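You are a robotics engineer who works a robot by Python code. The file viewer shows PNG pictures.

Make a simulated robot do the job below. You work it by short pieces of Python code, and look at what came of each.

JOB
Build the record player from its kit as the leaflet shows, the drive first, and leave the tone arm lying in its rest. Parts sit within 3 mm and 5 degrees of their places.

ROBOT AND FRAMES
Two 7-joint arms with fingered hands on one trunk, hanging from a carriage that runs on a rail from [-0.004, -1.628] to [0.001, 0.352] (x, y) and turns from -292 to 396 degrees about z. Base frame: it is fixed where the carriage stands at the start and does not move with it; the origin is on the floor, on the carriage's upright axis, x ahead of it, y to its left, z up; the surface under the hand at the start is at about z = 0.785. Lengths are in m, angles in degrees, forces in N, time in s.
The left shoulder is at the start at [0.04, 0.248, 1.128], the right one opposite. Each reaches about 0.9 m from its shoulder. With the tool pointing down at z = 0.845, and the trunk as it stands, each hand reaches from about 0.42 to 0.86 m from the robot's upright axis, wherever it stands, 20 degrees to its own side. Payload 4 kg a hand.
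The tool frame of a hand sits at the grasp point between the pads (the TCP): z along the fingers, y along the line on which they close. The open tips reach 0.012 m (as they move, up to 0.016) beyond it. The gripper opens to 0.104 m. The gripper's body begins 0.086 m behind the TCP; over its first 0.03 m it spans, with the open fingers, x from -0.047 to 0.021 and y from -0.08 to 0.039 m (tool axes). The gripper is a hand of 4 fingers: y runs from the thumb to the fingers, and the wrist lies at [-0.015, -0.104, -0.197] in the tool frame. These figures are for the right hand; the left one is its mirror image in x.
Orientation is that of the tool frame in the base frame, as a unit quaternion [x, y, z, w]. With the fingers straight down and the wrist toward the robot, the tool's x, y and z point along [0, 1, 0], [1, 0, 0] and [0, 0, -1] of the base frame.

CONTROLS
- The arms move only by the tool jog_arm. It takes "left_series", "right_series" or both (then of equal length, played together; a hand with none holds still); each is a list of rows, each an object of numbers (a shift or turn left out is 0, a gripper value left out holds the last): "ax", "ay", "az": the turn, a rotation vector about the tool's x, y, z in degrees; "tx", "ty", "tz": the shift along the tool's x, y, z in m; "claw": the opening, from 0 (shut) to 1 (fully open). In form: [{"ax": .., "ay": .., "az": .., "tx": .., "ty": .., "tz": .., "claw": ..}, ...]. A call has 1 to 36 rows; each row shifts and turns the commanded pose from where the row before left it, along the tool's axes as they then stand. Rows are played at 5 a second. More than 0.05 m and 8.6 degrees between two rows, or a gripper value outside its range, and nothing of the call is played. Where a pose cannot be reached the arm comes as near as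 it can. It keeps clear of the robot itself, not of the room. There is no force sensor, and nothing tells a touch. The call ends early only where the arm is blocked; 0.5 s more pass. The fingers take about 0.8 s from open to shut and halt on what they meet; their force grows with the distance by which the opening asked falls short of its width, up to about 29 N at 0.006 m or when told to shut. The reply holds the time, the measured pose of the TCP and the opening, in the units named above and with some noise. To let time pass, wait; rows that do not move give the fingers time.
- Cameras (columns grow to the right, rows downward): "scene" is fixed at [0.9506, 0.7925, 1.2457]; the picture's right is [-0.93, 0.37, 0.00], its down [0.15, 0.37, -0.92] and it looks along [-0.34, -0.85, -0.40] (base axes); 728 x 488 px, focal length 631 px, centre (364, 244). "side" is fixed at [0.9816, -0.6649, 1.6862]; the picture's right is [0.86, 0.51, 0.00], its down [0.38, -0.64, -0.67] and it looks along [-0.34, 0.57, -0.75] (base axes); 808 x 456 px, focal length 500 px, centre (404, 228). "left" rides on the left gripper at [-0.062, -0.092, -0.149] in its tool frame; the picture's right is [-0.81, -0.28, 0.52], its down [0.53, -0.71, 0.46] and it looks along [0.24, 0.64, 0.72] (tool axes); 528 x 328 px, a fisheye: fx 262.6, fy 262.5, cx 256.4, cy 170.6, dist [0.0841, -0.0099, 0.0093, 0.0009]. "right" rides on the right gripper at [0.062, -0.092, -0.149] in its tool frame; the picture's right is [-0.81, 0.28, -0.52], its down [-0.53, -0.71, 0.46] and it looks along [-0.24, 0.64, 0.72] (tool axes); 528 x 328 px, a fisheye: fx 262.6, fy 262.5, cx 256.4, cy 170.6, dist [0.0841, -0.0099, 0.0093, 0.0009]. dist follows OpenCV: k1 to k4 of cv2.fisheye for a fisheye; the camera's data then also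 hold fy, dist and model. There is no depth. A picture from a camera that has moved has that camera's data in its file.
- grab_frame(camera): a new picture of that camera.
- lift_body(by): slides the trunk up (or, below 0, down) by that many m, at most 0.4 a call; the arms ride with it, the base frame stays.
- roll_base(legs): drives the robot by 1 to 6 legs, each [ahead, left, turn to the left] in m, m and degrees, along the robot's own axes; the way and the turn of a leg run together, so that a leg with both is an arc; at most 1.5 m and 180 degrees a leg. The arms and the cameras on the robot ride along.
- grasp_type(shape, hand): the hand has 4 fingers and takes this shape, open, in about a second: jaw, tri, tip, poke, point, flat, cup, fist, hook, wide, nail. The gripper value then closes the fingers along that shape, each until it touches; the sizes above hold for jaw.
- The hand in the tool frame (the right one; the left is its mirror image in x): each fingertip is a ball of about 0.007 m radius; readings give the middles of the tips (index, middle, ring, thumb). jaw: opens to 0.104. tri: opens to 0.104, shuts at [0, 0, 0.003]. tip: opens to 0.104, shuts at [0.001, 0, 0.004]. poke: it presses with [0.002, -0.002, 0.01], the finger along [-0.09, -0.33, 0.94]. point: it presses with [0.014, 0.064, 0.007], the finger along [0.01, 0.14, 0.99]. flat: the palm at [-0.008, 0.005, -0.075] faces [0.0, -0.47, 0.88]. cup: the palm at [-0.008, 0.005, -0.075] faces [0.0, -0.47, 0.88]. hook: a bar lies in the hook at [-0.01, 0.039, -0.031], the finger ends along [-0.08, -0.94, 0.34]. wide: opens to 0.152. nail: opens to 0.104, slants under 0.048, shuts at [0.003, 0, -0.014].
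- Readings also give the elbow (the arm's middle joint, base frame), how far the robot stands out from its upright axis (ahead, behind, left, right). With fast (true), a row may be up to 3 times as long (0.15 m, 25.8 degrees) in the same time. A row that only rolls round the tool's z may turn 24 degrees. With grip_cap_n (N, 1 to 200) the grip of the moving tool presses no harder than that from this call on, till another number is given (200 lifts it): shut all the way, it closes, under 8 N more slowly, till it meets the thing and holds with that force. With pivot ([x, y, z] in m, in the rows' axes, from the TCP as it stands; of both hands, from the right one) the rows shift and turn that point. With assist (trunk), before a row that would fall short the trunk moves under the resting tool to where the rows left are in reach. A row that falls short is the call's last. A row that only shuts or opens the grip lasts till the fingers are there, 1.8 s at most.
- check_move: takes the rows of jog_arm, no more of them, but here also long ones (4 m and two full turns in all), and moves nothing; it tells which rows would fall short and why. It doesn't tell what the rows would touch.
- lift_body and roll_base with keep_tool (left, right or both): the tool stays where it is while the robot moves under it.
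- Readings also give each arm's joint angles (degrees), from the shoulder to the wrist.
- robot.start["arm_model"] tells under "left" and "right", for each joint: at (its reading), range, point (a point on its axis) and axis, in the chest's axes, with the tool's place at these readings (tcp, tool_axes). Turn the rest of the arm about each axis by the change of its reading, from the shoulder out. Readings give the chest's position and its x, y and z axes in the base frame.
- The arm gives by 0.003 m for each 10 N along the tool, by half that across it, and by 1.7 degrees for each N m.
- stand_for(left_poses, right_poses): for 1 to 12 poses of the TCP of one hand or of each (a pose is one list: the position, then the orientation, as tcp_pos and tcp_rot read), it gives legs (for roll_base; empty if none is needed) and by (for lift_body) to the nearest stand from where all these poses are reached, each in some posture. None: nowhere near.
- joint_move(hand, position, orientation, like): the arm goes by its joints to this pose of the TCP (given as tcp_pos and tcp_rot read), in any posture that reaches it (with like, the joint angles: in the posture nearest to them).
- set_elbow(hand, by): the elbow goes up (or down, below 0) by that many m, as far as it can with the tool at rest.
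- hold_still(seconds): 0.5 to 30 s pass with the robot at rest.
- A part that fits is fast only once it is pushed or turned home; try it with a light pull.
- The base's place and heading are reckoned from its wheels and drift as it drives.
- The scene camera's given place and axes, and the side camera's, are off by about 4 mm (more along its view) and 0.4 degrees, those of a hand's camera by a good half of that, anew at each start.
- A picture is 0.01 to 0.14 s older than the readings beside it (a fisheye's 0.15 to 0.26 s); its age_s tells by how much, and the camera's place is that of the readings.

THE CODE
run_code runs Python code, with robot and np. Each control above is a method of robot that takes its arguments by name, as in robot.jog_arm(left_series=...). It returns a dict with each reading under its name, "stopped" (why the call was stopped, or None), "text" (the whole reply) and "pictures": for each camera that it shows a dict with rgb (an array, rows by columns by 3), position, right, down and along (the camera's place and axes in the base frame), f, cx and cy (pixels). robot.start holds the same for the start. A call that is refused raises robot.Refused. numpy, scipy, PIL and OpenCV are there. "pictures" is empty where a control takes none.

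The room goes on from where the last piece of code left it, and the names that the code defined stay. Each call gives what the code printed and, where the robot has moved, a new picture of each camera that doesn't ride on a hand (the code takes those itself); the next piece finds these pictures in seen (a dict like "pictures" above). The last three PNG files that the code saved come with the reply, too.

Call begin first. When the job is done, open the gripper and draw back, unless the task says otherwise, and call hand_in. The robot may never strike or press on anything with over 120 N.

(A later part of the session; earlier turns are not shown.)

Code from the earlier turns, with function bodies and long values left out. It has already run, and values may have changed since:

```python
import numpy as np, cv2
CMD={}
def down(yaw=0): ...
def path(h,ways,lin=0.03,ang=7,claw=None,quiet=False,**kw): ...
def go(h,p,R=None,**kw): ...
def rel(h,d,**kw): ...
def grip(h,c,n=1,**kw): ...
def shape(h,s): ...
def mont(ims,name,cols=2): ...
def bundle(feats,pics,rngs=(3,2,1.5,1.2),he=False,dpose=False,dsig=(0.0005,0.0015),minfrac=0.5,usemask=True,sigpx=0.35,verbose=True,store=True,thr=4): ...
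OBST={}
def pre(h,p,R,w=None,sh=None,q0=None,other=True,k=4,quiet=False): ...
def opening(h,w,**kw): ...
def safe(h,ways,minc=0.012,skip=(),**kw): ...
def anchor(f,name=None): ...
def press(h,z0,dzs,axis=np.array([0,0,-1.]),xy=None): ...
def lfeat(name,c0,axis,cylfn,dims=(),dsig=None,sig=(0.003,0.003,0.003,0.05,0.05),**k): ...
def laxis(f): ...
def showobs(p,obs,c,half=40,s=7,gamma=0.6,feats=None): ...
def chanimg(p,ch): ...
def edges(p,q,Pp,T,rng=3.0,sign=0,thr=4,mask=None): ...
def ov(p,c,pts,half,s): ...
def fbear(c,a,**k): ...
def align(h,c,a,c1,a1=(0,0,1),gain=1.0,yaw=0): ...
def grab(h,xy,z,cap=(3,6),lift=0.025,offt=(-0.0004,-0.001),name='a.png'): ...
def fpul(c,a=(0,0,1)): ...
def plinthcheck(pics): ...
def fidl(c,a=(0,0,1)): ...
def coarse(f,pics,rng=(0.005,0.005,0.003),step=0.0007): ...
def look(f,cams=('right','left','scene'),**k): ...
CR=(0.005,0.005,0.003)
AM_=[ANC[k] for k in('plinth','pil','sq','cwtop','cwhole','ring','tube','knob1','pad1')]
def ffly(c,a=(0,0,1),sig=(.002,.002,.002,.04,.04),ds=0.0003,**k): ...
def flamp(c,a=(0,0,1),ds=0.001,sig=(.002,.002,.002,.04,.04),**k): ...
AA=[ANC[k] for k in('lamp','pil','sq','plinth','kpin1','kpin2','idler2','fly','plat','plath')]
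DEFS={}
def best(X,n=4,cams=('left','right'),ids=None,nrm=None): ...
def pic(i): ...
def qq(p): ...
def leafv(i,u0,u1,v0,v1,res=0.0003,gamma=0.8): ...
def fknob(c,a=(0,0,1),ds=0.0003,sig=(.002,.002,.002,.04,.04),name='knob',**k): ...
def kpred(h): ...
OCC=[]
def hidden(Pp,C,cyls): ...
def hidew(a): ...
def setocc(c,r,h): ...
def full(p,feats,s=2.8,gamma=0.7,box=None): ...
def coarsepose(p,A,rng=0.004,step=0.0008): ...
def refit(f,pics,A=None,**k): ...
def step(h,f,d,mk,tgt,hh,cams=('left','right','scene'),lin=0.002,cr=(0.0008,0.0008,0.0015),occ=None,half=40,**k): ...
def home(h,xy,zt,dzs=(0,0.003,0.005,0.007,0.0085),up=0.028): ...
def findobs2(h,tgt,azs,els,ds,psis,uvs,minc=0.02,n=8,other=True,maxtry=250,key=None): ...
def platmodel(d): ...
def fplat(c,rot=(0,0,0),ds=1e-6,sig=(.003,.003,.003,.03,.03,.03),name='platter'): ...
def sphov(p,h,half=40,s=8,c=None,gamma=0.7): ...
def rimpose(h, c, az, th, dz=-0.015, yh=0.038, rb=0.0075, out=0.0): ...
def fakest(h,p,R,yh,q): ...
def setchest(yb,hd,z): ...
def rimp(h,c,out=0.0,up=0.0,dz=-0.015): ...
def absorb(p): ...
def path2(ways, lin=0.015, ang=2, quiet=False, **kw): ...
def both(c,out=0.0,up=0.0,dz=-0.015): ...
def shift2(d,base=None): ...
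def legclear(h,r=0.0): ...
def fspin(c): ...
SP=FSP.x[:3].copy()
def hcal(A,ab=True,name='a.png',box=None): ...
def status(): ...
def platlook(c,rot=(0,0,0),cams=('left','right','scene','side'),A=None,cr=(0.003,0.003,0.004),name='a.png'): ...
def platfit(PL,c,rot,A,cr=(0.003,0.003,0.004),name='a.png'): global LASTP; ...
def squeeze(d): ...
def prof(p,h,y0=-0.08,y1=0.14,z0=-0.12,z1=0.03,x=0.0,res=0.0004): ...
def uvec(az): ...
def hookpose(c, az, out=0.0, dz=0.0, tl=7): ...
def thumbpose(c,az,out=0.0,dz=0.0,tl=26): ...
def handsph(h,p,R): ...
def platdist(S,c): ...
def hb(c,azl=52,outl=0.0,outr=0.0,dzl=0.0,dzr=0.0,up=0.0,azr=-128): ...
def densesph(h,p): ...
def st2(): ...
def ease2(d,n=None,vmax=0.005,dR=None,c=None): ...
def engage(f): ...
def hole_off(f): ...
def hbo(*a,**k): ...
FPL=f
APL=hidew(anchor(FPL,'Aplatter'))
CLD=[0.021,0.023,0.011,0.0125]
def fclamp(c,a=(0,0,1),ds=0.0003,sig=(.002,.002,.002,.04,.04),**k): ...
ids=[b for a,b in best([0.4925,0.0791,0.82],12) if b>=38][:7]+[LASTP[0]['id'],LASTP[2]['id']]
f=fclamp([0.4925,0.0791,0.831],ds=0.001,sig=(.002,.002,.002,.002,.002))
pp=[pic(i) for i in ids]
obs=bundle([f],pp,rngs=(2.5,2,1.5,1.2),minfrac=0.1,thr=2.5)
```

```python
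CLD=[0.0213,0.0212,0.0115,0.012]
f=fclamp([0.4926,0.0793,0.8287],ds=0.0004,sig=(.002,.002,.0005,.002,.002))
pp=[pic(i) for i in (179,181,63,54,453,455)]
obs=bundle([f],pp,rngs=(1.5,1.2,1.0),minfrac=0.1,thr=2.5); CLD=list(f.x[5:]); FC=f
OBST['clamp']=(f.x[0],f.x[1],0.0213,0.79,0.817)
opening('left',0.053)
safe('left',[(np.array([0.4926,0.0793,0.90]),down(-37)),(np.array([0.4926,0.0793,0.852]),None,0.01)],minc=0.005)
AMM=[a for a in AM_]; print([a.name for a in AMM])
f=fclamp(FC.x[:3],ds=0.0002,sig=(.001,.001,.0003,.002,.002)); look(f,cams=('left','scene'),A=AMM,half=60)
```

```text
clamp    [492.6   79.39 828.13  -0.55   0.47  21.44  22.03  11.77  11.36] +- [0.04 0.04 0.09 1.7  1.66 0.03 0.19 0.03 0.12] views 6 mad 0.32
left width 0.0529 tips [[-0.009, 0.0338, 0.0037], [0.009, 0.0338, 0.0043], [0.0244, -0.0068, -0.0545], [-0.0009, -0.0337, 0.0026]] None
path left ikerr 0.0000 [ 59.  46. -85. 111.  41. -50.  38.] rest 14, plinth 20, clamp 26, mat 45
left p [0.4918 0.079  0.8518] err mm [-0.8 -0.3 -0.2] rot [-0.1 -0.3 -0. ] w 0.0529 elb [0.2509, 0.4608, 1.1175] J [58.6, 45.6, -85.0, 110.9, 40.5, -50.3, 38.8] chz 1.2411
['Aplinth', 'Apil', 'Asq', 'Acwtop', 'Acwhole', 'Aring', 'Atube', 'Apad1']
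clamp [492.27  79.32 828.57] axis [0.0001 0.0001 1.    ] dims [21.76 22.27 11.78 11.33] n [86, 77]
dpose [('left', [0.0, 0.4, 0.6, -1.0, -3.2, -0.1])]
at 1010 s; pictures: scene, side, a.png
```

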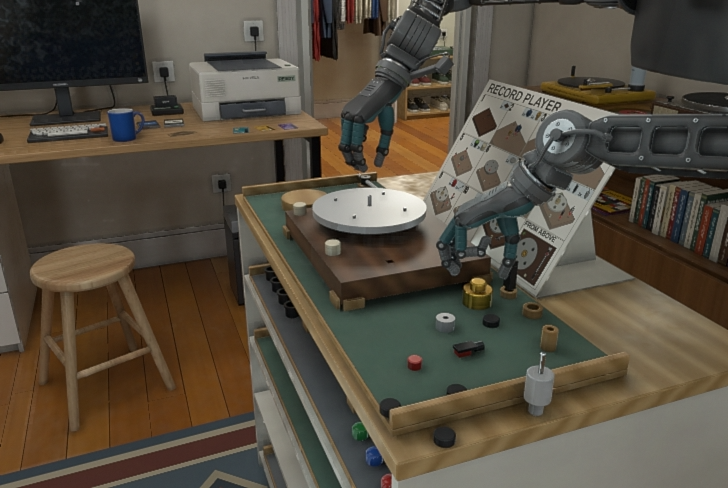

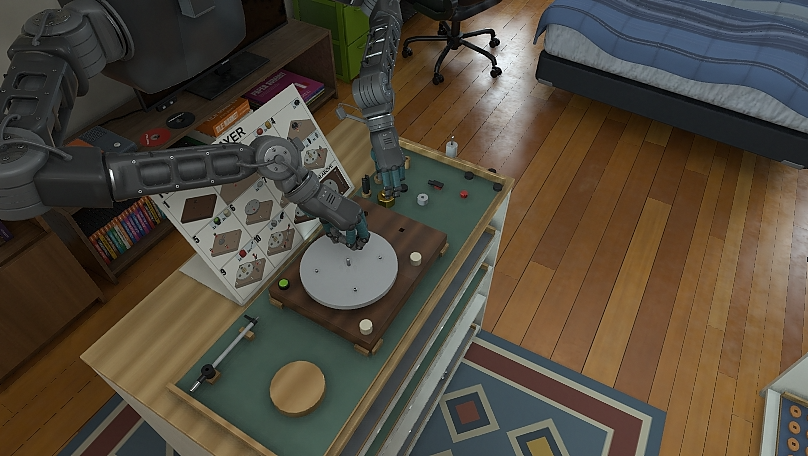

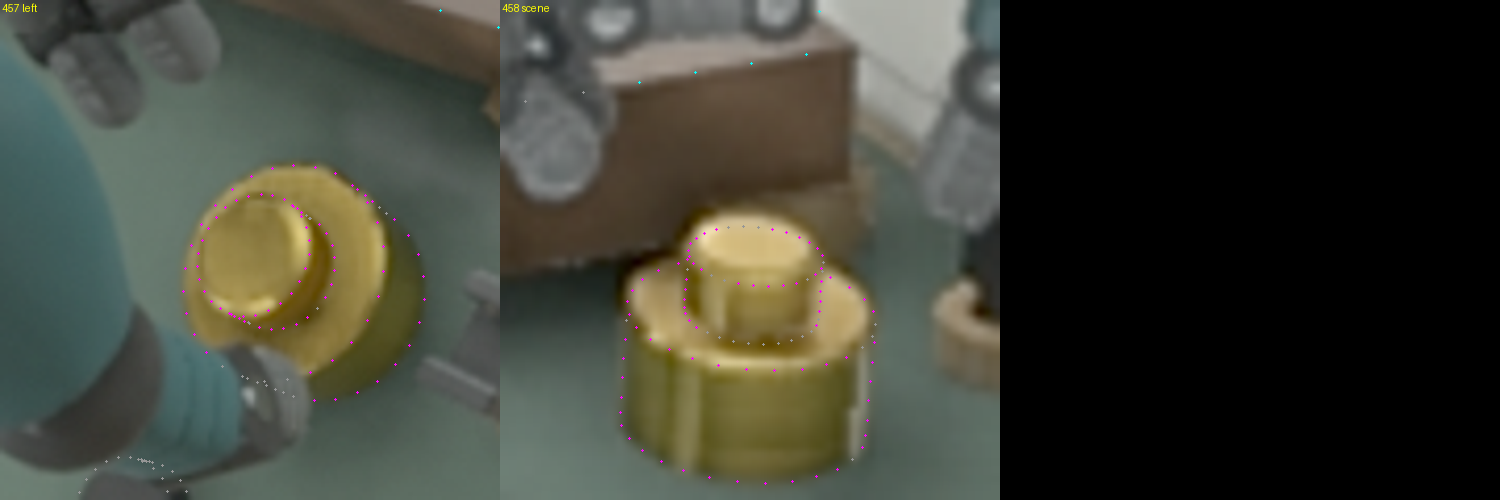

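```python
CLD=list(f.x[5:]); FC=f; del OBST['clamp']
grab('left',(0.4923,0.0790),0.8102,cap=(4,16),lift=0.02,offt=(0.0003,-0.001))
f=fclamp(FC.x[:3]+[0,0,0.02]); look(f,cams=('left','scene'),A=AMM,half=60,cr=CR,name='b.png'); print(f.x[:3]-CMD['left'][0])
```

```text
left p [0.4937 0.0776 0.8107] err mm [ 0.8 -0.6  0.5] rot [-0.  -0.3 -0. ] w 0.0529 elb [0.2483, 0.4502, 1.0966] J [54.7, 43.6, -85.9, 106.2, 36.4, -46.4, 39.1] chz 1.2411
left width 0.0364 tips [[-0.0081, 0.021, 0.0047], [0.0092, 0.0243, 0.004], [0.0249, -0.0071, -0.0601], [-0.0002, -0.0296, 0.0031]] None
left width 0.0321 tips [[-0.0093, 0.0203, 0.0043], [0.0093, 0.0208, 0.0035], [0.0249, -0.0032, -0.0646], [-0.0002, -0.0294, 0.0031]] None
left p [0.4923 0.0769 0.83  ] err mm [-0.6 -1.3 -0.2] rot [-0.1 -0.3  0.1] w 0.031 elb [0.2482, 0.451, 1.1017] J [56.1, 44.5, -85.0, 108.6, 38.1, -48.6, 38.8] chz 1.2411
0.031 [[-0.0093, 0.0203, 0.0043], [0.0092, 0.0222, 0.0045], [0.0252, -0.0046, -0.0653], [0.001, -0.0292, 0.0024]]
coarse [ 0.   0.  -0.7]
clamp [492.15  78.8  847.35] axis [-0.0016 -0.026   0.9997] dims [21.75 22.81 11.48 10.85] n [64, 63]
dpose [('left', [-0.1, -0.3, -0.3, -0.4, -2.1, 0.0])]
[-0.0008  0.0006  0.0172]
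at 1018 s; pictures: scene, side, a.png, b.png
```

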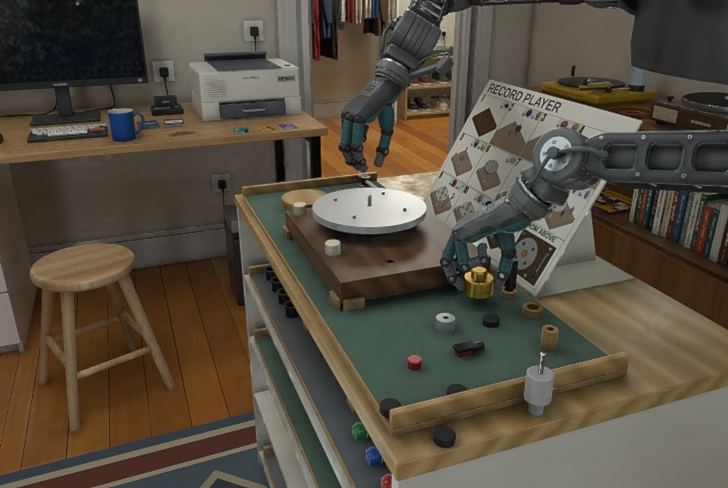

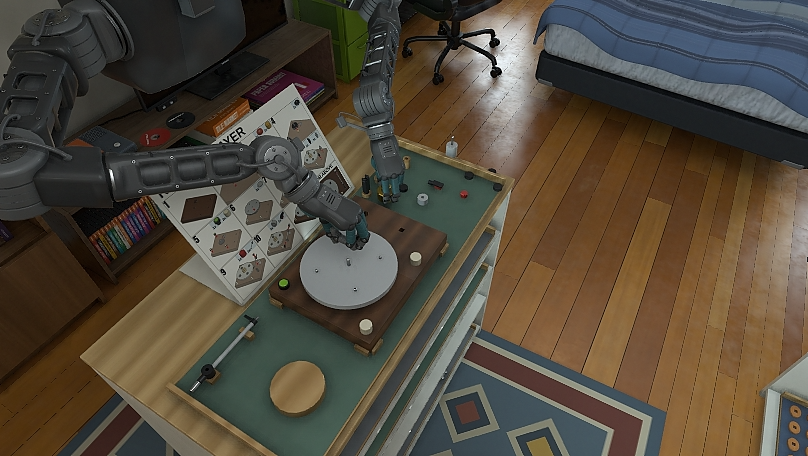

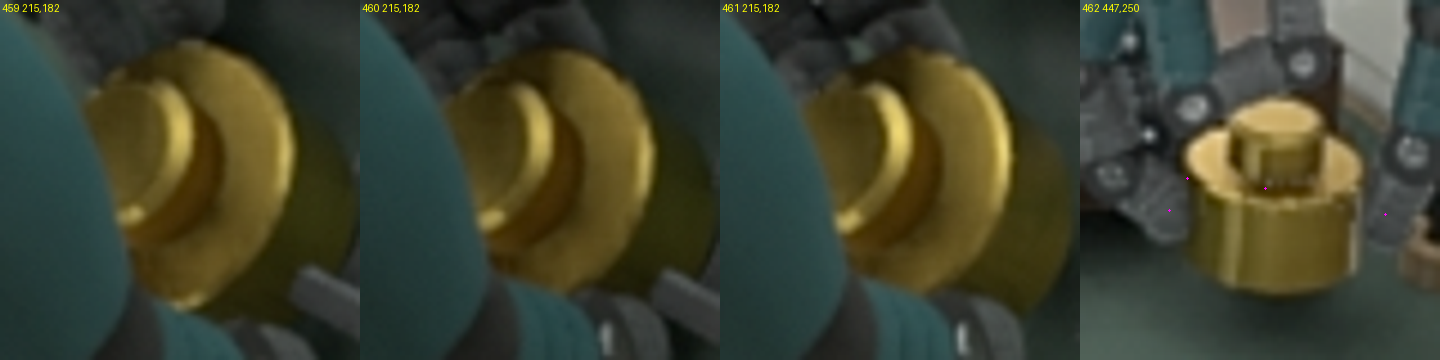

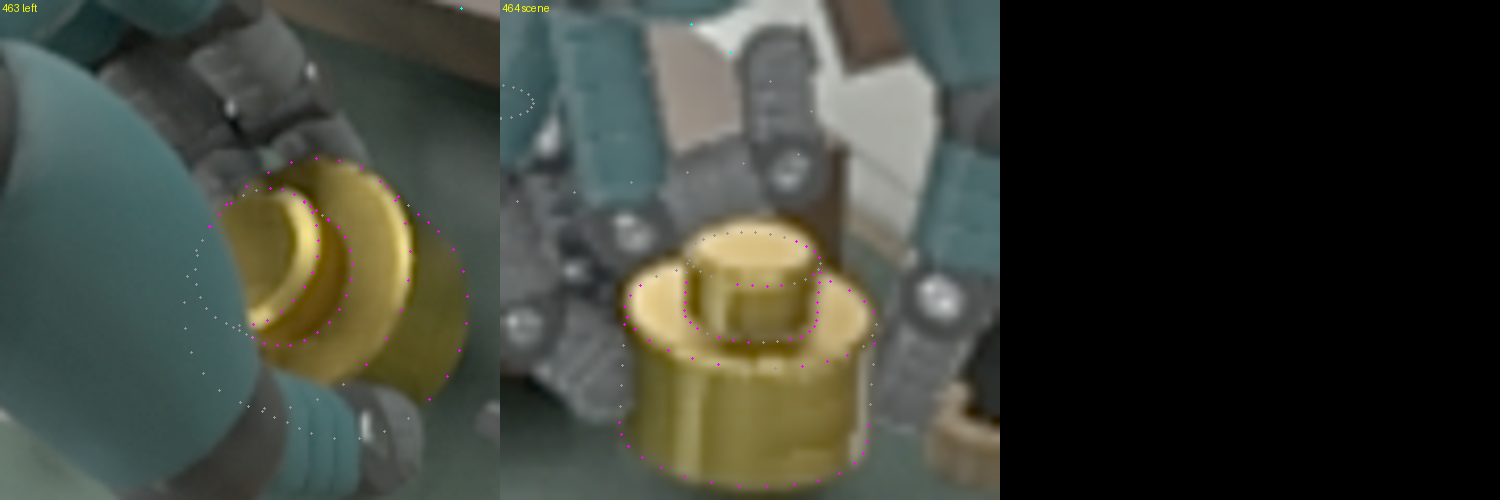

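```python
path('left',[(np.r_[CMD['left'][0][:2],0.925],None,0.008)])
safe('right',[(np.array([0.60,-0.42,1.0]),down(20))],minc=0.02)
shape('right','fist')
safe('left',[(np.array([0.5642,-0.179,0.925]),down(-37))],lin=0.012,ang=3,minc=0.015)
O=findobs2('right',SP,(-90,-105,-120),(14,20,26),(0.19,0.23),psis=(-60,-45,-30),n=6,uvs=((70,90),(100,160),(140,70),(140,160),(210,60)),maxtry=60)
```

```text
left p [0.4931 0.0767 0.9241] err mm [ 0.2 -1.5 -0.9] rot [-0.1 -0.3  0.1] w 0.0309 elb [0.2573, 0.463, 1.1402] J [62.5, 47.1, -80.1, 116.2, 47.2, -57.4, 37.1] chz 1.2469
path right ikerr 0.0000 [ 90.  73. -98.  91.  92. -46.  -3.] flypin 64, platter 70, plinth 108, motor 109
right p [ 0.6007 -0.42    1.0003] err mm [0.7 0.  0.3] rot [ 0.3 -0.1  0. ] w 0.0215 elb [0.1695, -0.545, 1.2426] J [88.3, 72.7, -95.8, 90.6, 91.3, -45.5, -2.6] chz 1.2496
right fist 0.0 [[0.0061, -0.0063, -0.0563], [-0.0101, -0.0082, -0.0523], [-0.0251, -0.0099, -0.0568], [0.0214, 0.0234, -0.0212]] None
path left ikerr 0.0000 [ 68.  -0. -82.  71.  45. -60.  39.] flypin 29, platter 37, motor 71, rest 73
left p [ 0.5614 -0.1812  0.9252] err mm [-2.8 -2.2  0.2] rot [-0.1 -0.3  0.1] w 0.0321 elb [0.3415, 0.2182, 1.1316] J [68.4, -0.4, -82.5, 71.5, 44.4, -59.8, 39.5] chz 1.2491
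143
0 (-105, 14, 0.19, (70, 90), -45) [ 0.6752 -0.271   0.9214] [  28.   39.  -27.   68.  135.  -44. -109.] leaf 43, other 50, platter 52
1 (-105, 14, 0.19, (100, 160), -30) [ 0.6526 -0.2384  0.9192] [  35.   38.  -36.   59.  145.  -57. -107.] other 22, leaf 27, platter 34
2 (-105, 14, 0.19, (140, 70), -45) [ 0.664  -0.2538  0.9151] [  33.   45.  -37.   72.  132.  -43. -117.] other 24, platter 39, leaf 57
3 (-105, 14, 0.23, (70, 90), -30) [ 0.6627 -0.3166  0.8973] [ 31.  46. -34.  64. 139. -43. -96.] knobB 59, platter 60, leaf 65
4 (-105, 14, 0.23, (140, 70), -30) [ 0.6515 -0.2983  0.895 ] [  38.   49.  -45.   67.  137.  -46. -106.] platter 39, knobB 51, plinth 62
5 (-105, 14, 0.23, (70, 90), -45) [ 0.6652 -0.3085  0.9311] [  27.   43.  -25.   68.  138.  -47. -110.] leaf 61, platter 75, other 76
at 1030 s; pictures: scene, side
```

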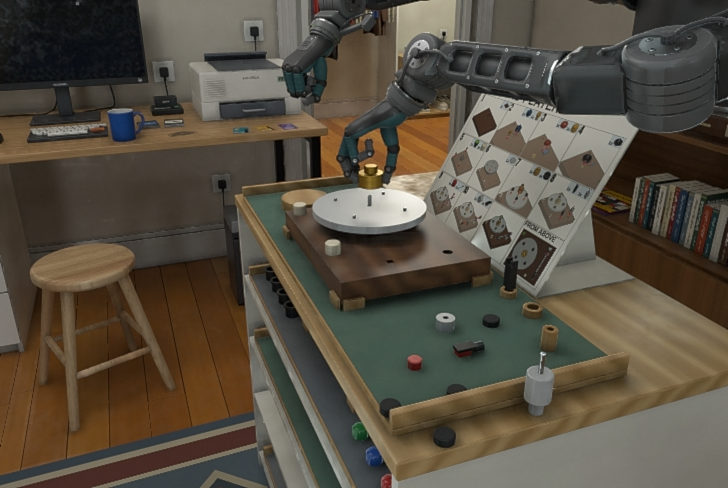

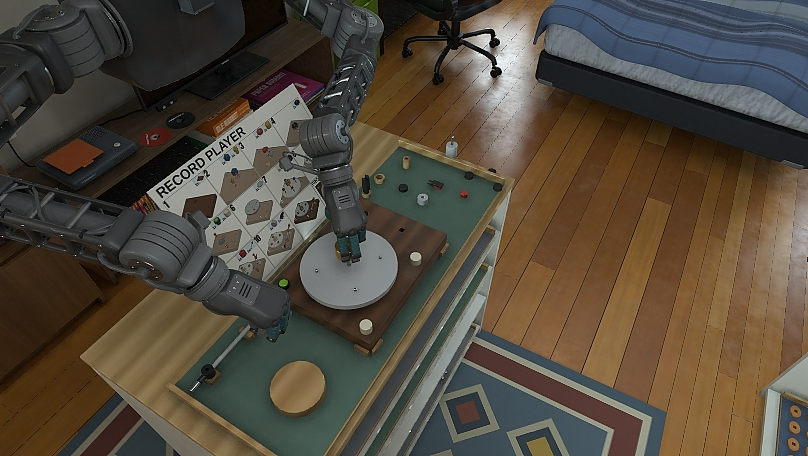

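```python
O=findobs2('right',SP,(-122,-132),(18,24),(0.2,0.24),psis=(-60,-45,-30),n=8,uvs=((70,90),(100,160),(140,70),(140,160)),maxtry=60)
```

```text
72
0 (-122, 18, 0.24, (140, 160), -30) [ 0.5953 -0.277   0.9401] [  14.   51.  -21.   88.  133.  -41. -103.] other 36, platter 66, leaf 83
1 (-122, 24, 0.2, (140, 70), -30) [ 0.6285 -0.2938  0.8987] [ 50.  64. -72.  92. 110. -12. -62.] platter 32, other 41, knobB 59
2 (-122, 24, 0.2, (100, 160), -30) [ 0.6294 -0.265   0.9288] [ 20.  50. -29.  87. 127. -28. -85.] other 23, platter 52, leaf 69
3 (-122, 18, 0.24, (140, 160), -45) [ 0.5902 -0.2666  0.9587] [  12.   50.  -17.   92.  130.  -43. -114.] other 30, leaf 77, platter 77
4 (-122, 24, 0.24, (140, 70), -30) [ 0.6091 -0.3248  0.915 ] [ 47.  70. -68.  95. 119. -14. -70.] platter 57, other 66, plinth 86
5 (-122, 24, 0.24, (100, 160), -30) [ 0.6101 -0.296   0.945 ] [ 15.  54. -22.  90. 129. -31. -85.] other 53, platter 77, leaf 89
6 (-132, 24, 0.24, (140, 160), -30) [ 0.5816 -0.2769  0.9467] [ 12.  61. -26. 102. 122. -21. -85.] other 35, platter 74, leaf 81
at 1030 s; pictures: none, as the robot has not moved
```

```python
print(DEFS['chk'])
p,R=O[5]
safe('right',[(p+[0,-0.05,0.04],R),(p,R,0.015)],minc=0.025,ang=5)
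def fspin2(c): return lfeat('spin',c,(0,0,1),lambda d:[(d[0],-d[1],0)],dims=[0.003,0.0178],dsig=[0.0002,0.0003],sig=(.001,.001,.0005,.005,.005))
c0=CMD['left'][0]+[-0.002,-0.001,0.0172]; f=fclamp(c0); sp=fspin2(SP+[0.0002,0.0002,0]); setocc(c0,0.022,0.034)
look([f,sp],cams=('left','right','scene'),half=60,cr=CR,c=c0-[0,0,0.025]); CH=CLD[1]+CLD[3]; print((f.x[:3]-laxis(f)*CH-sp.x[:3])*1000)
```

```text
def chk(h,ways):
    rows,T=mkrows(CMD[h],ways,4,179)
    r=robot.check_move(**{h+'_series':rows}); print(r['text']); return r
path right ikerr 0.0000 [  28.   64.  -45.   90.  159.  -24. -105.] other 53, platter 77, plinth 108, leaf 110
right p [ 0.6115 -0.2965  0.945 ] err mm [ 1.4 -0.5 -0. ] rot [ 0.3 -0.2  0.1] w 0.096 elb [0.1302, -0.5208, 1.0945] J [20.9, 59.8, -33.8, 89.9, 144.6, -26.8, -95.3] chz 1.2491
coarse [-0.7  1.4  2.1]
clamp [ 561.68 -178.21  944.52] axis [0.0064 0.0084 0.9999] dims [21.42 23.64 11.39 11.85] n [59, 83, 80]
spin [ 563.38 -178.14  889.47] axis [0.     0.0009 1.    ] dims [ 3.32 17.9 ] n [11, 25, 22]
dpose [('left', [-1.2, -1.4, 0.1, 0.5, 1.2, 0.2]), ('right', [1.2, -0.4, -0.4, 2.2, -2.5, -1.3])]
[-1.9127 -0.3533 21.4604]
at 1035 s; pictures: scene, side, a.png
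```

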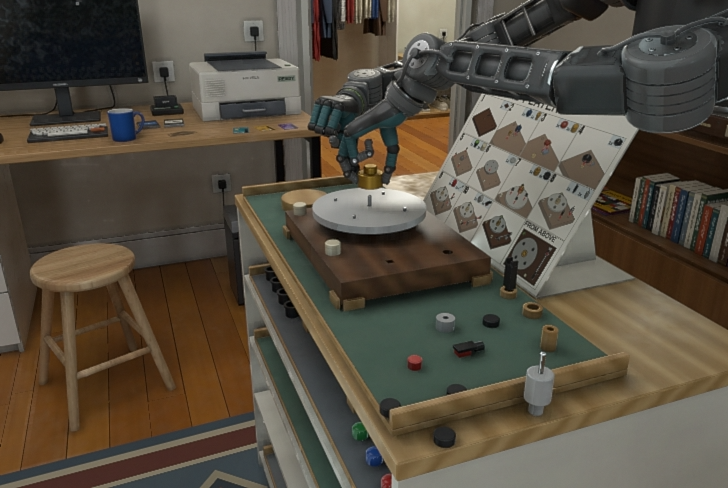

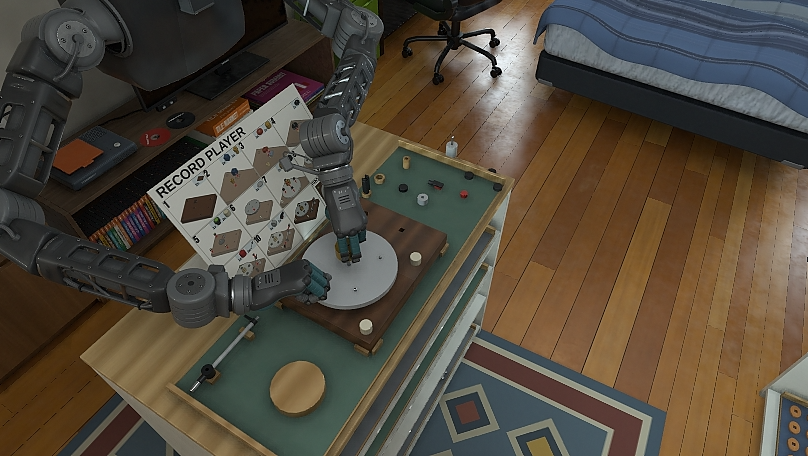

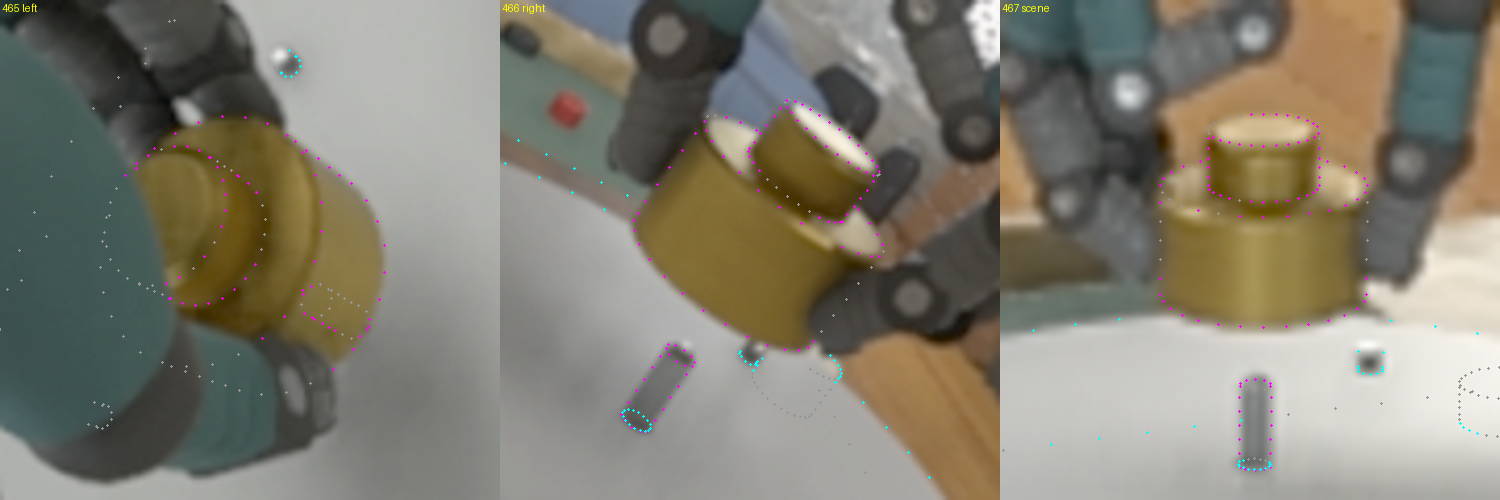

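```python
CLD=list(f.x[5:]); CH=CLD[1]+CLD[3]; SP=np.array([0.56335,-0.17828,0.8896])
f=step('left',f,[0.0018,0.0001,-0.017],fclamp,SP,CH,occ=(0.022,0.036),half=60,lin=0.004)
```

```text
left p [ 0.5645 -0.1806  0.908 ] err mm [-1.5 -1.7  0. ] rot [-0.1 -0.4  0.1] w 0.0318 elb [0.3392, 0.21, 1.1261] J [67.1, -1.0, -83.0, 69.7, 43.4, -58.0, 39.1] chz 1.2491
coarse [0. 0. 0.]
clamp [ 563.41 -178.2   928.01] axis [0.0093 0.0102 0.9999] dims [21.36 23.86 11.35 12.  ] n [52, 85, 72]
dpose [('left', [-1.6, -1.4, 0.7, 0.2, 0.9, -1.0]), ('right', [1.2, -0.5, -0.4, 2.2, -2.7, -1.0])]
bottom-target [-0.2704 -0.2844  2.9217] top-target [0.0594 0.0767]
at 1037 s; pictures: scene, side, a.png
```

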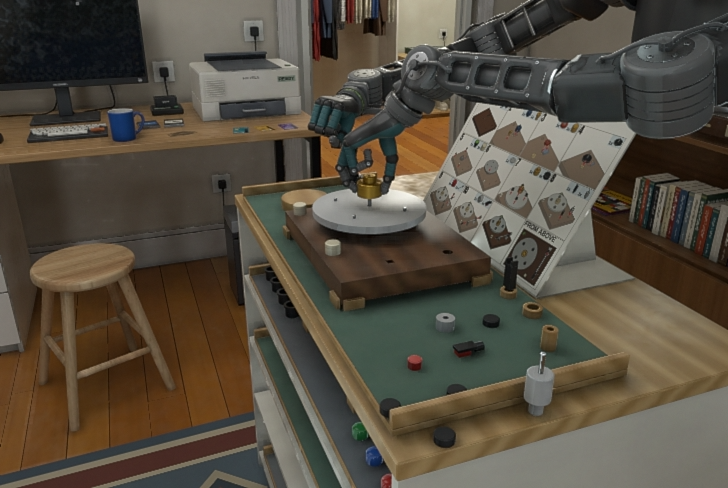

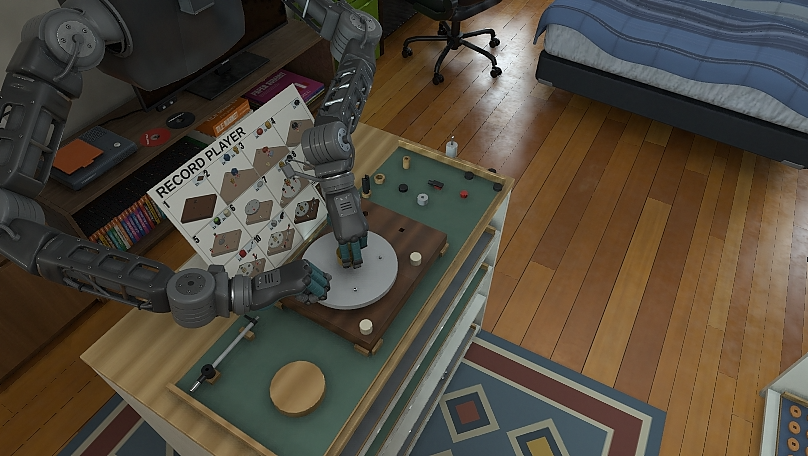

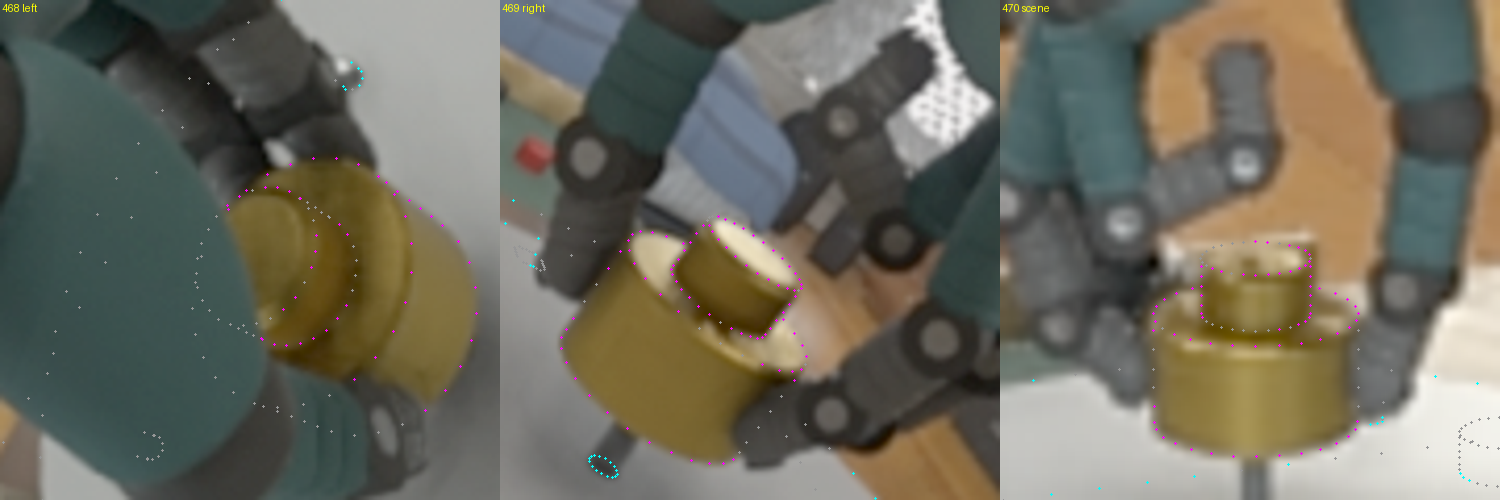

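```python
CLD=list(f.x[5:]); CH=CLD[1]+CLD[3]
f=step('left',f,[0.00015,0.00015,-0.008],fclamp,SP,CH,occ=(0.022,0.036),half=60,lin=0.001,cr=(0.0008,0.0008,0.005))
```

```text
left p [ 0.5643 -0.1805  0.8993] err mm [-1.9 -1.8 -0.7] rot [-0.1 -0.3  0.1] w 0.0317 elb [0.3359, 0.2086, 1.1202] J [66.4, -1.2, -83.3, 68.9, 42.9, -57.2, 39.0] chz 1.2491
coarse [ 0.   0.  -0.7]
clamp [ 563.44 -177.88  919.55] axis [0.0098 0.0262 0.9996] dims [21.39 23.86 11.34 12.09] n [49, 88, 84]
dpose [('left', [-1.5, -1.6, 0.3, 2.3, -0.4, 0.4]), ('right', [0.8, -0.7, -0.4, 3.3, -5.3, -0.7])]
bottom-target [-0.257  -0.536  -5.8869] top-target [0.0936 0.403 ]
at 1040 s; pictures: scene, side, a.png
```

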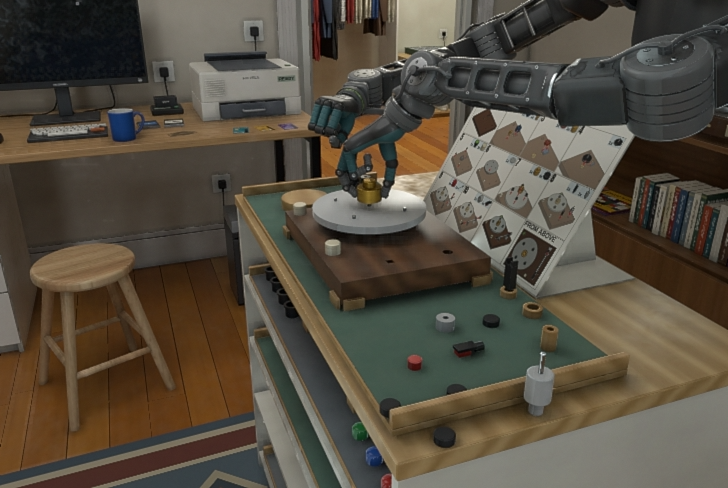

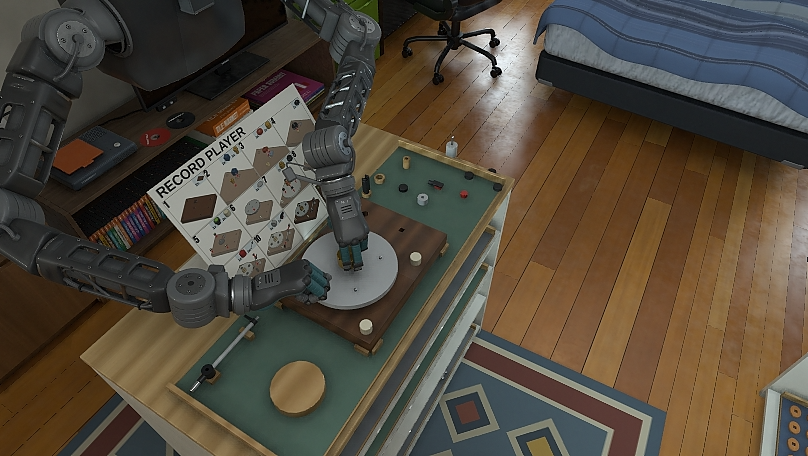

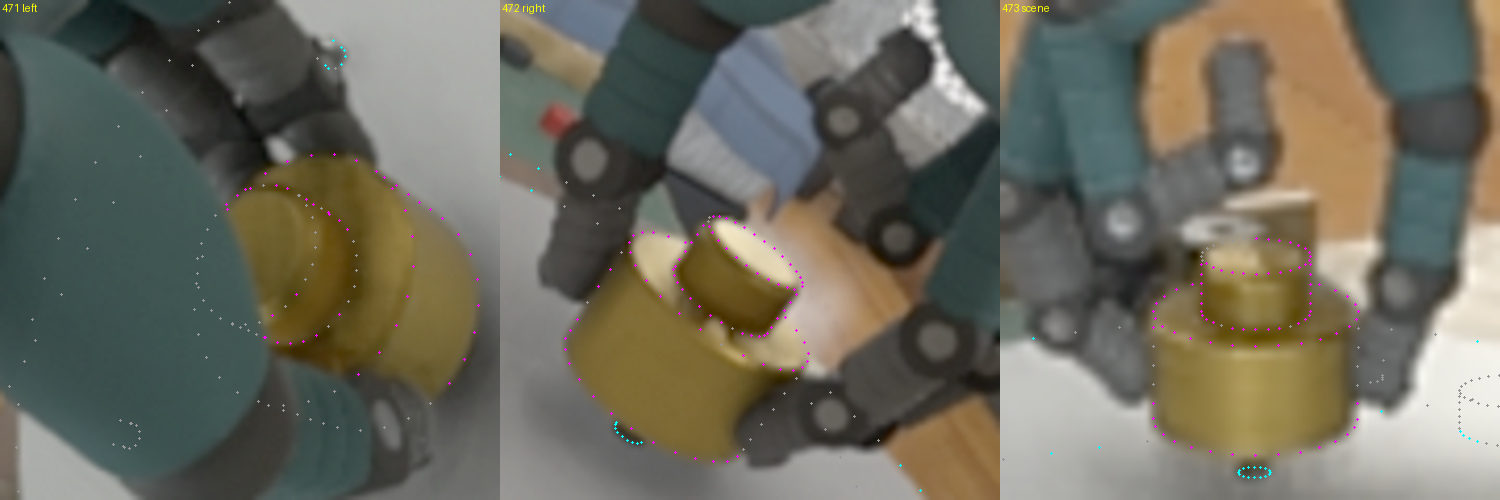

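```python
f=step('left',f,[0,0,-0.0117],fclamp,SP,CH,occ=(0.022,0.036),half=60,lin=0.001,cr=(0.0008,0.0008,0.004),name=None)
st2()
opening('left',0.044); opening('left',0.053)
f=fclamp(np.r_[SP[:2],0.8718+CH]); look(f,cams=('left','right','scene'),half=60,cr=(0.001,0.001,0.003))
```

```text
left p [ 0.564  -0.1814  0.888 ] err mm [-2.2 -2.7 -0.3] rot [-0.1 -0.3  0.1] w 0.0315 elb [0.3341, 0.21, 1.1176] J [65.4, -1.5, -83.7, 67.8, 42.2, -56.0, 38.9] chz 1.2491
coarse [ 0.  -0.7  0. ]
clamp [ 563.62 -178.38  907.63] axis [0.0126 0.0159 0.9998] dims [21.06 24.13 11.53 12.09] n [55, 89, 75]
dpose [('left', [-1.4, -1.5, 0.1, 2.9, -0.9, 1.4]), ('right', [0.2, -0.9, -0.7, 4.4, -8.5, 0.2])]
bottom-target [ -0.1787  -0.672  -17.8128] top-target [ 0.2745 -0.1003]
   left err [-2.2 -2.8 -0.3] rot [-0.1 -0.3  0.1] tips [[-8.7, 19.8, 4.2], [9.3, 21.2, 3.8], [25.2, -4.6, -65.3]]
   right err [ 1.3 -0.6  0.1] rot [ 0.3 -0.2  0.1] tips [[6.6, -6.4, -58.1], [20.5, 18.3, -19.8]]
left width 0.0457 tips [[-0.0089, 0.0298, 0.0038], [0.0099, 0.0292, 0.004], [0.0254, -0.0069, -0.0553], [0.0008, -0.0302, 0.0035]] None
left width 0.0522 tips [[-0.009, 0.0333, 0.0039], [0.0082, 0.0342, 0.0039], [0.0254, -0.0069, -0.0553], [-0.0008, -0.0345, 0.0033]] None
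coarse [0. 0. 0.]
clamp [ 563.78 -178.03  907.49] axis [0.0057 0.0205 0.9998] dims [21.31 24.08 11.62 12.05] n [62, 93, 87]
dpose [('left', [-1.3, -1.5, 0.6, 3.0, -0.4, 0.9]), ('right', [1.0, -1.0, -0.5, 4.5, -7.6, 1.2])]
at 1047 s; pictures: scene, side, a.png
```

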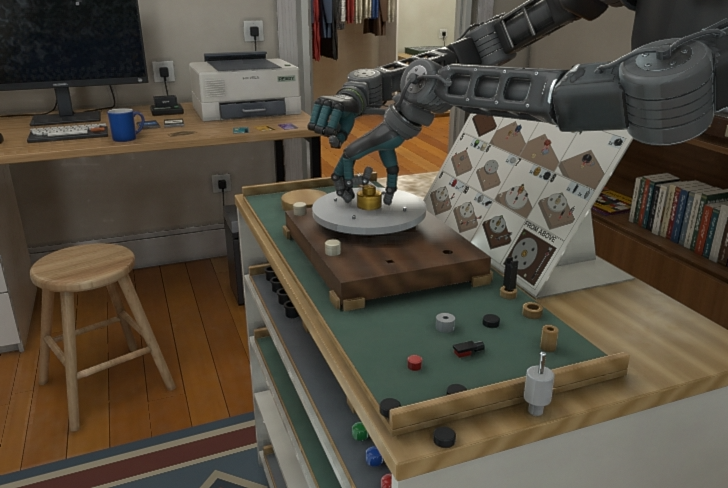

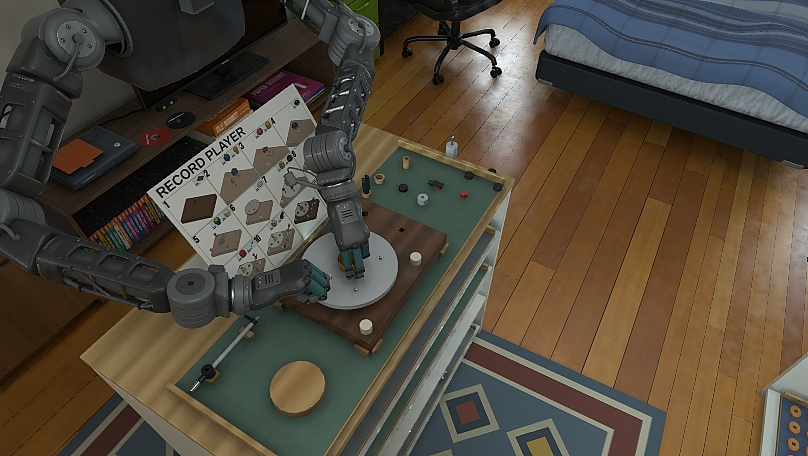

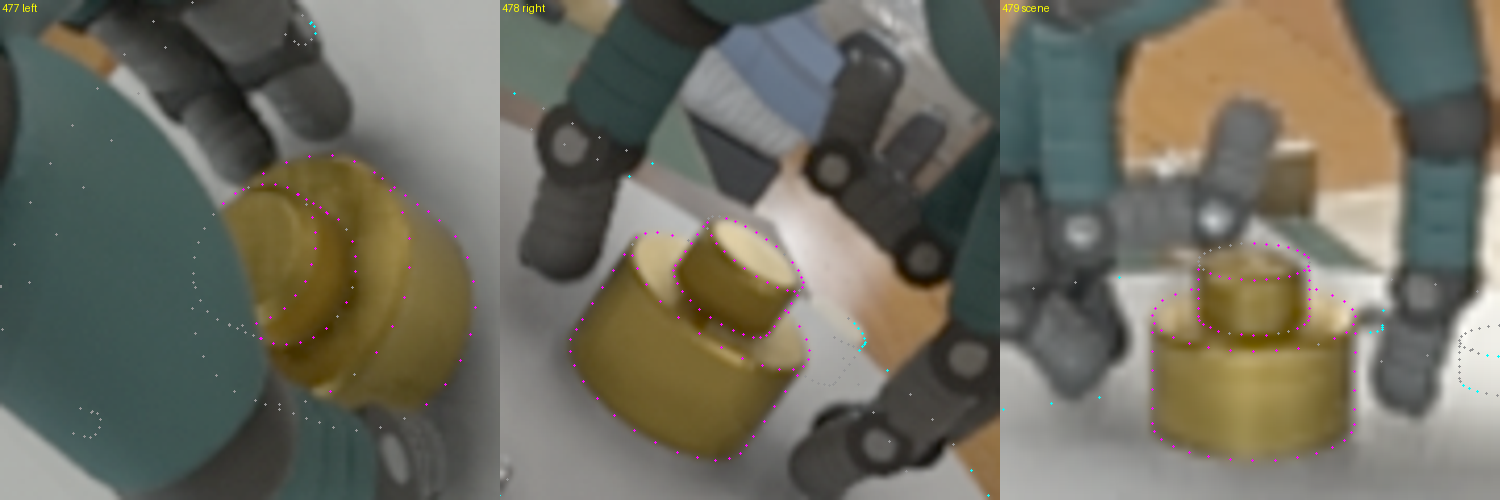

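```python
FCL=f
absorb(LASTP[0])
rel('left',[0,0,0.045],lin=0.008,quiet=True); opening('left',0.03)
home('left',SP[:2],0.9075)
opening('left',0.02); opening('left',0.032)
go('left',[SP[0]+0.0005,SP[1]-0.0005,0.908],lin=0.005)
grip('left',0,n=3,grip_cap_n=4)
rel('left',[0,0,0.004],lin=0.001)
f=fclamp(np.r_[SP[:2],0.909]); look(f,cams=('right','scene'),half=60,cr=(0.001,0.001,0.004),name='b.png')
rel('left',[0,0,-0.003],lin=0.001,quiet=True); opening('left',0.026); opening('left',0.033)
rel('left',[0,0,0.06],lin=0.008)
AA[:]=[a for a in AA if a.name!='Aplatter']
f=platlook(FPL.x[:3],FPL.x[3:6],cr=None)
```

```text
left width 0.031 tips [[-0.0091, 0.0217, 0.0042], [0.0096, 0.0221, 0.004], [0.0254, -0.0069, -0.0553], [0.0002, -0.0238, 0.003]] None
left width 0.0096 tips [[-0.0091, 0.0111, 0.0041], [0.0085, 0.0116, 0.003], [0.0249, -0.008, -0.0557], [-0.0003, -0.0123, 0.0022]] None
left width 0.0 tips [[-0.0086, 0.0044, 0.0041], [0.008, 0.0056, 0.0027], [0.0253, -0.0071, -0.0587], [0.0004, -0.003, 0.0024]] None
dz 0.0 err [-0.6 -1.5  0.6] fk [ 0.2 -1.6 -0.3] rot [-0.3 -0.4 -0.1] tips [[-7.9, 3.3, 4.5], [8.0, 5.6, 2.7], [0.9, -3.4, 1.7]] w 0.0
dz 3.0 err [-0.1 -2.1  3.5] fk [ 0.4 -1.9  2.2] rot [-0.5 -0.4 -0.1] tips [[-7.9, 3.3, 4.5], [8.0, 5.6, 2.7], [0.9, -3.4, 1.7]] w 0.0
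dz 5.0 err [ 1.5 -1.9  4.3] fk [ 0.9 -1.8  3.9] rot [-0.5 -0.4 -0.2] tips [[-7.9, 3.3, 4.5], [8.0, 5.6, 2.7], [0.9, -3.4, 1.7]] w 0.0
dz 7.0 err [ 1.6 -2.3  6.3] fk [ 0.8 -2.3  5.8] rot [-0.5 -0.4 -0.2] tips [[-7.9, 3.3, 4.5], [8.0, 5.6, 2.7], [0.9, -3.4, 1.7]] w 0.0
dz 8.5 err [ 1.1 -3.9  7.5] fk [ 0.3 -3.3  8.6] rot [-0.6 -0.4 -0.2] tips [[-7.9, 3.3, 4.5], [8.0, 5.6, 2.7], [0.9, -3.4, 1.7]] w 0.0
left width 0.0196 tips [[-0.0091, 0.0175, 0.0038], [0.0071, 0.0167, 0.0049], [0.0254, -0.0071, -0.0548], [0.0002, -0.0177, 0.0033]] None
left width 0.0316 tips [[-0.0087, 0.0237, 0.0047], [0.0074, 0.0228, 0.0046], [0.0254, -0.0071, -0.0548], [-0.0003, -0.0244, 0.0033]] None
left p [ 0.5635 -0.179   0.9074] err mm [-0.3 -0.2 -0.6] rot [-0.3 -0.3  0. ] w 0.0316 elb [0.3381, 0.2114, 1.123] J [66.5, -0.6, -82.5, 70.3, 42.9, -58.3, 39.0] chz 1.2472
left width 0.0189 tips [[-0.0094, 0.0161, 0.0046], [0.0084, 0.0154, 0.0025], [0.0254, -0.0061, -0.0612], [-0.0002, -0.0194, 0.0034]] None
left p [ 0.5633 -0.1791  0.9116] err mm [-0.5 -0.3 -0.4] rot [-0.2 -0.2 -0.1] w 0.0198 elb [0.3375, 0.2132, 1.1253] J [66.8, -0.5, -82.2, 70.6, 43.0, -58.8, 38.9] chz 1.2472
coarse [ 0.7  0.  -1.4]
clamp [ 564.65 -178.42  907.7 ] axis [0.0313 0.0117 0.9994] dims [21.53 23.96 11.48 12.11] n [73, 69]
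dpose [('right', [1.4, -0.8, -0.5, 2.9, -6.4, -0.5])]
left width 0.0265 tips [[-0.0092, 0.0192, 0.0039], [0.007, 0.0187, 0.0036], [0.0249, -0.0074, -0.0581], [-0.0004, -0.0205, 0.0031]] None
left width 0.0336 tips [[-0.0089, 0.0236, 0.0039], [0.0079, 0.0241, 0.004], [0.0248, -0.007, -0.0546], [0.001, -0.0251, 0.0028]] None
left p [ 0.5636 -0.1783  0.9685] err mm [-0.2  0.5 -0.5] rot [-0.2 -0.2 -0.1] w 0.0336 elb [0.3485, 0.2204, 1.1483] J [71.0, 0.2, -79.5, 74.1, 46.5, -63.9, 38.6] chz 1.249
fixed cams [ 563.92 -178.12  871.88] [-0.63  0.97 -0.13]
all [ 563.83 -178.    871.88] [-0.65  1.03 -0.33] [('left', [1.1, 0.4, -0.9, -1.2, 1.7, -0.1]), ('right', [1.9, -0.7, 0.2, 0.3, 0.5, -1.2])]
[('left', 'platter', 79), ('left', 'Aplinth', 29), ('left', 'AknobA', 18), ('left', 'AknobB', 40), ('left', 'AlampA', 29), ('right', 'platter', 93), ('right', 'Apil', 11), ('right', 'Aplinth', 34), ('right', 'AknobA', 7), ('right', 'AknobB', 50), ('scene', 'platter', 142), ('scene', 'Apil', 24), ('scene', 'Asq', 24), ('scene', 'Aplinth', 55), ('scene', 'AknobA', 53), ('scene', 'AknobB', 52), ('side', 'platter', 93), ('side', 'Apil', 9), ('side', 'Asq', 24), ('side', 'Aplinth', 55), ('side', 'AknobA', 53), ('side', 'AknobB', 53)]
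at 1075 s; pictures: scene, side, b.png, a.png
```

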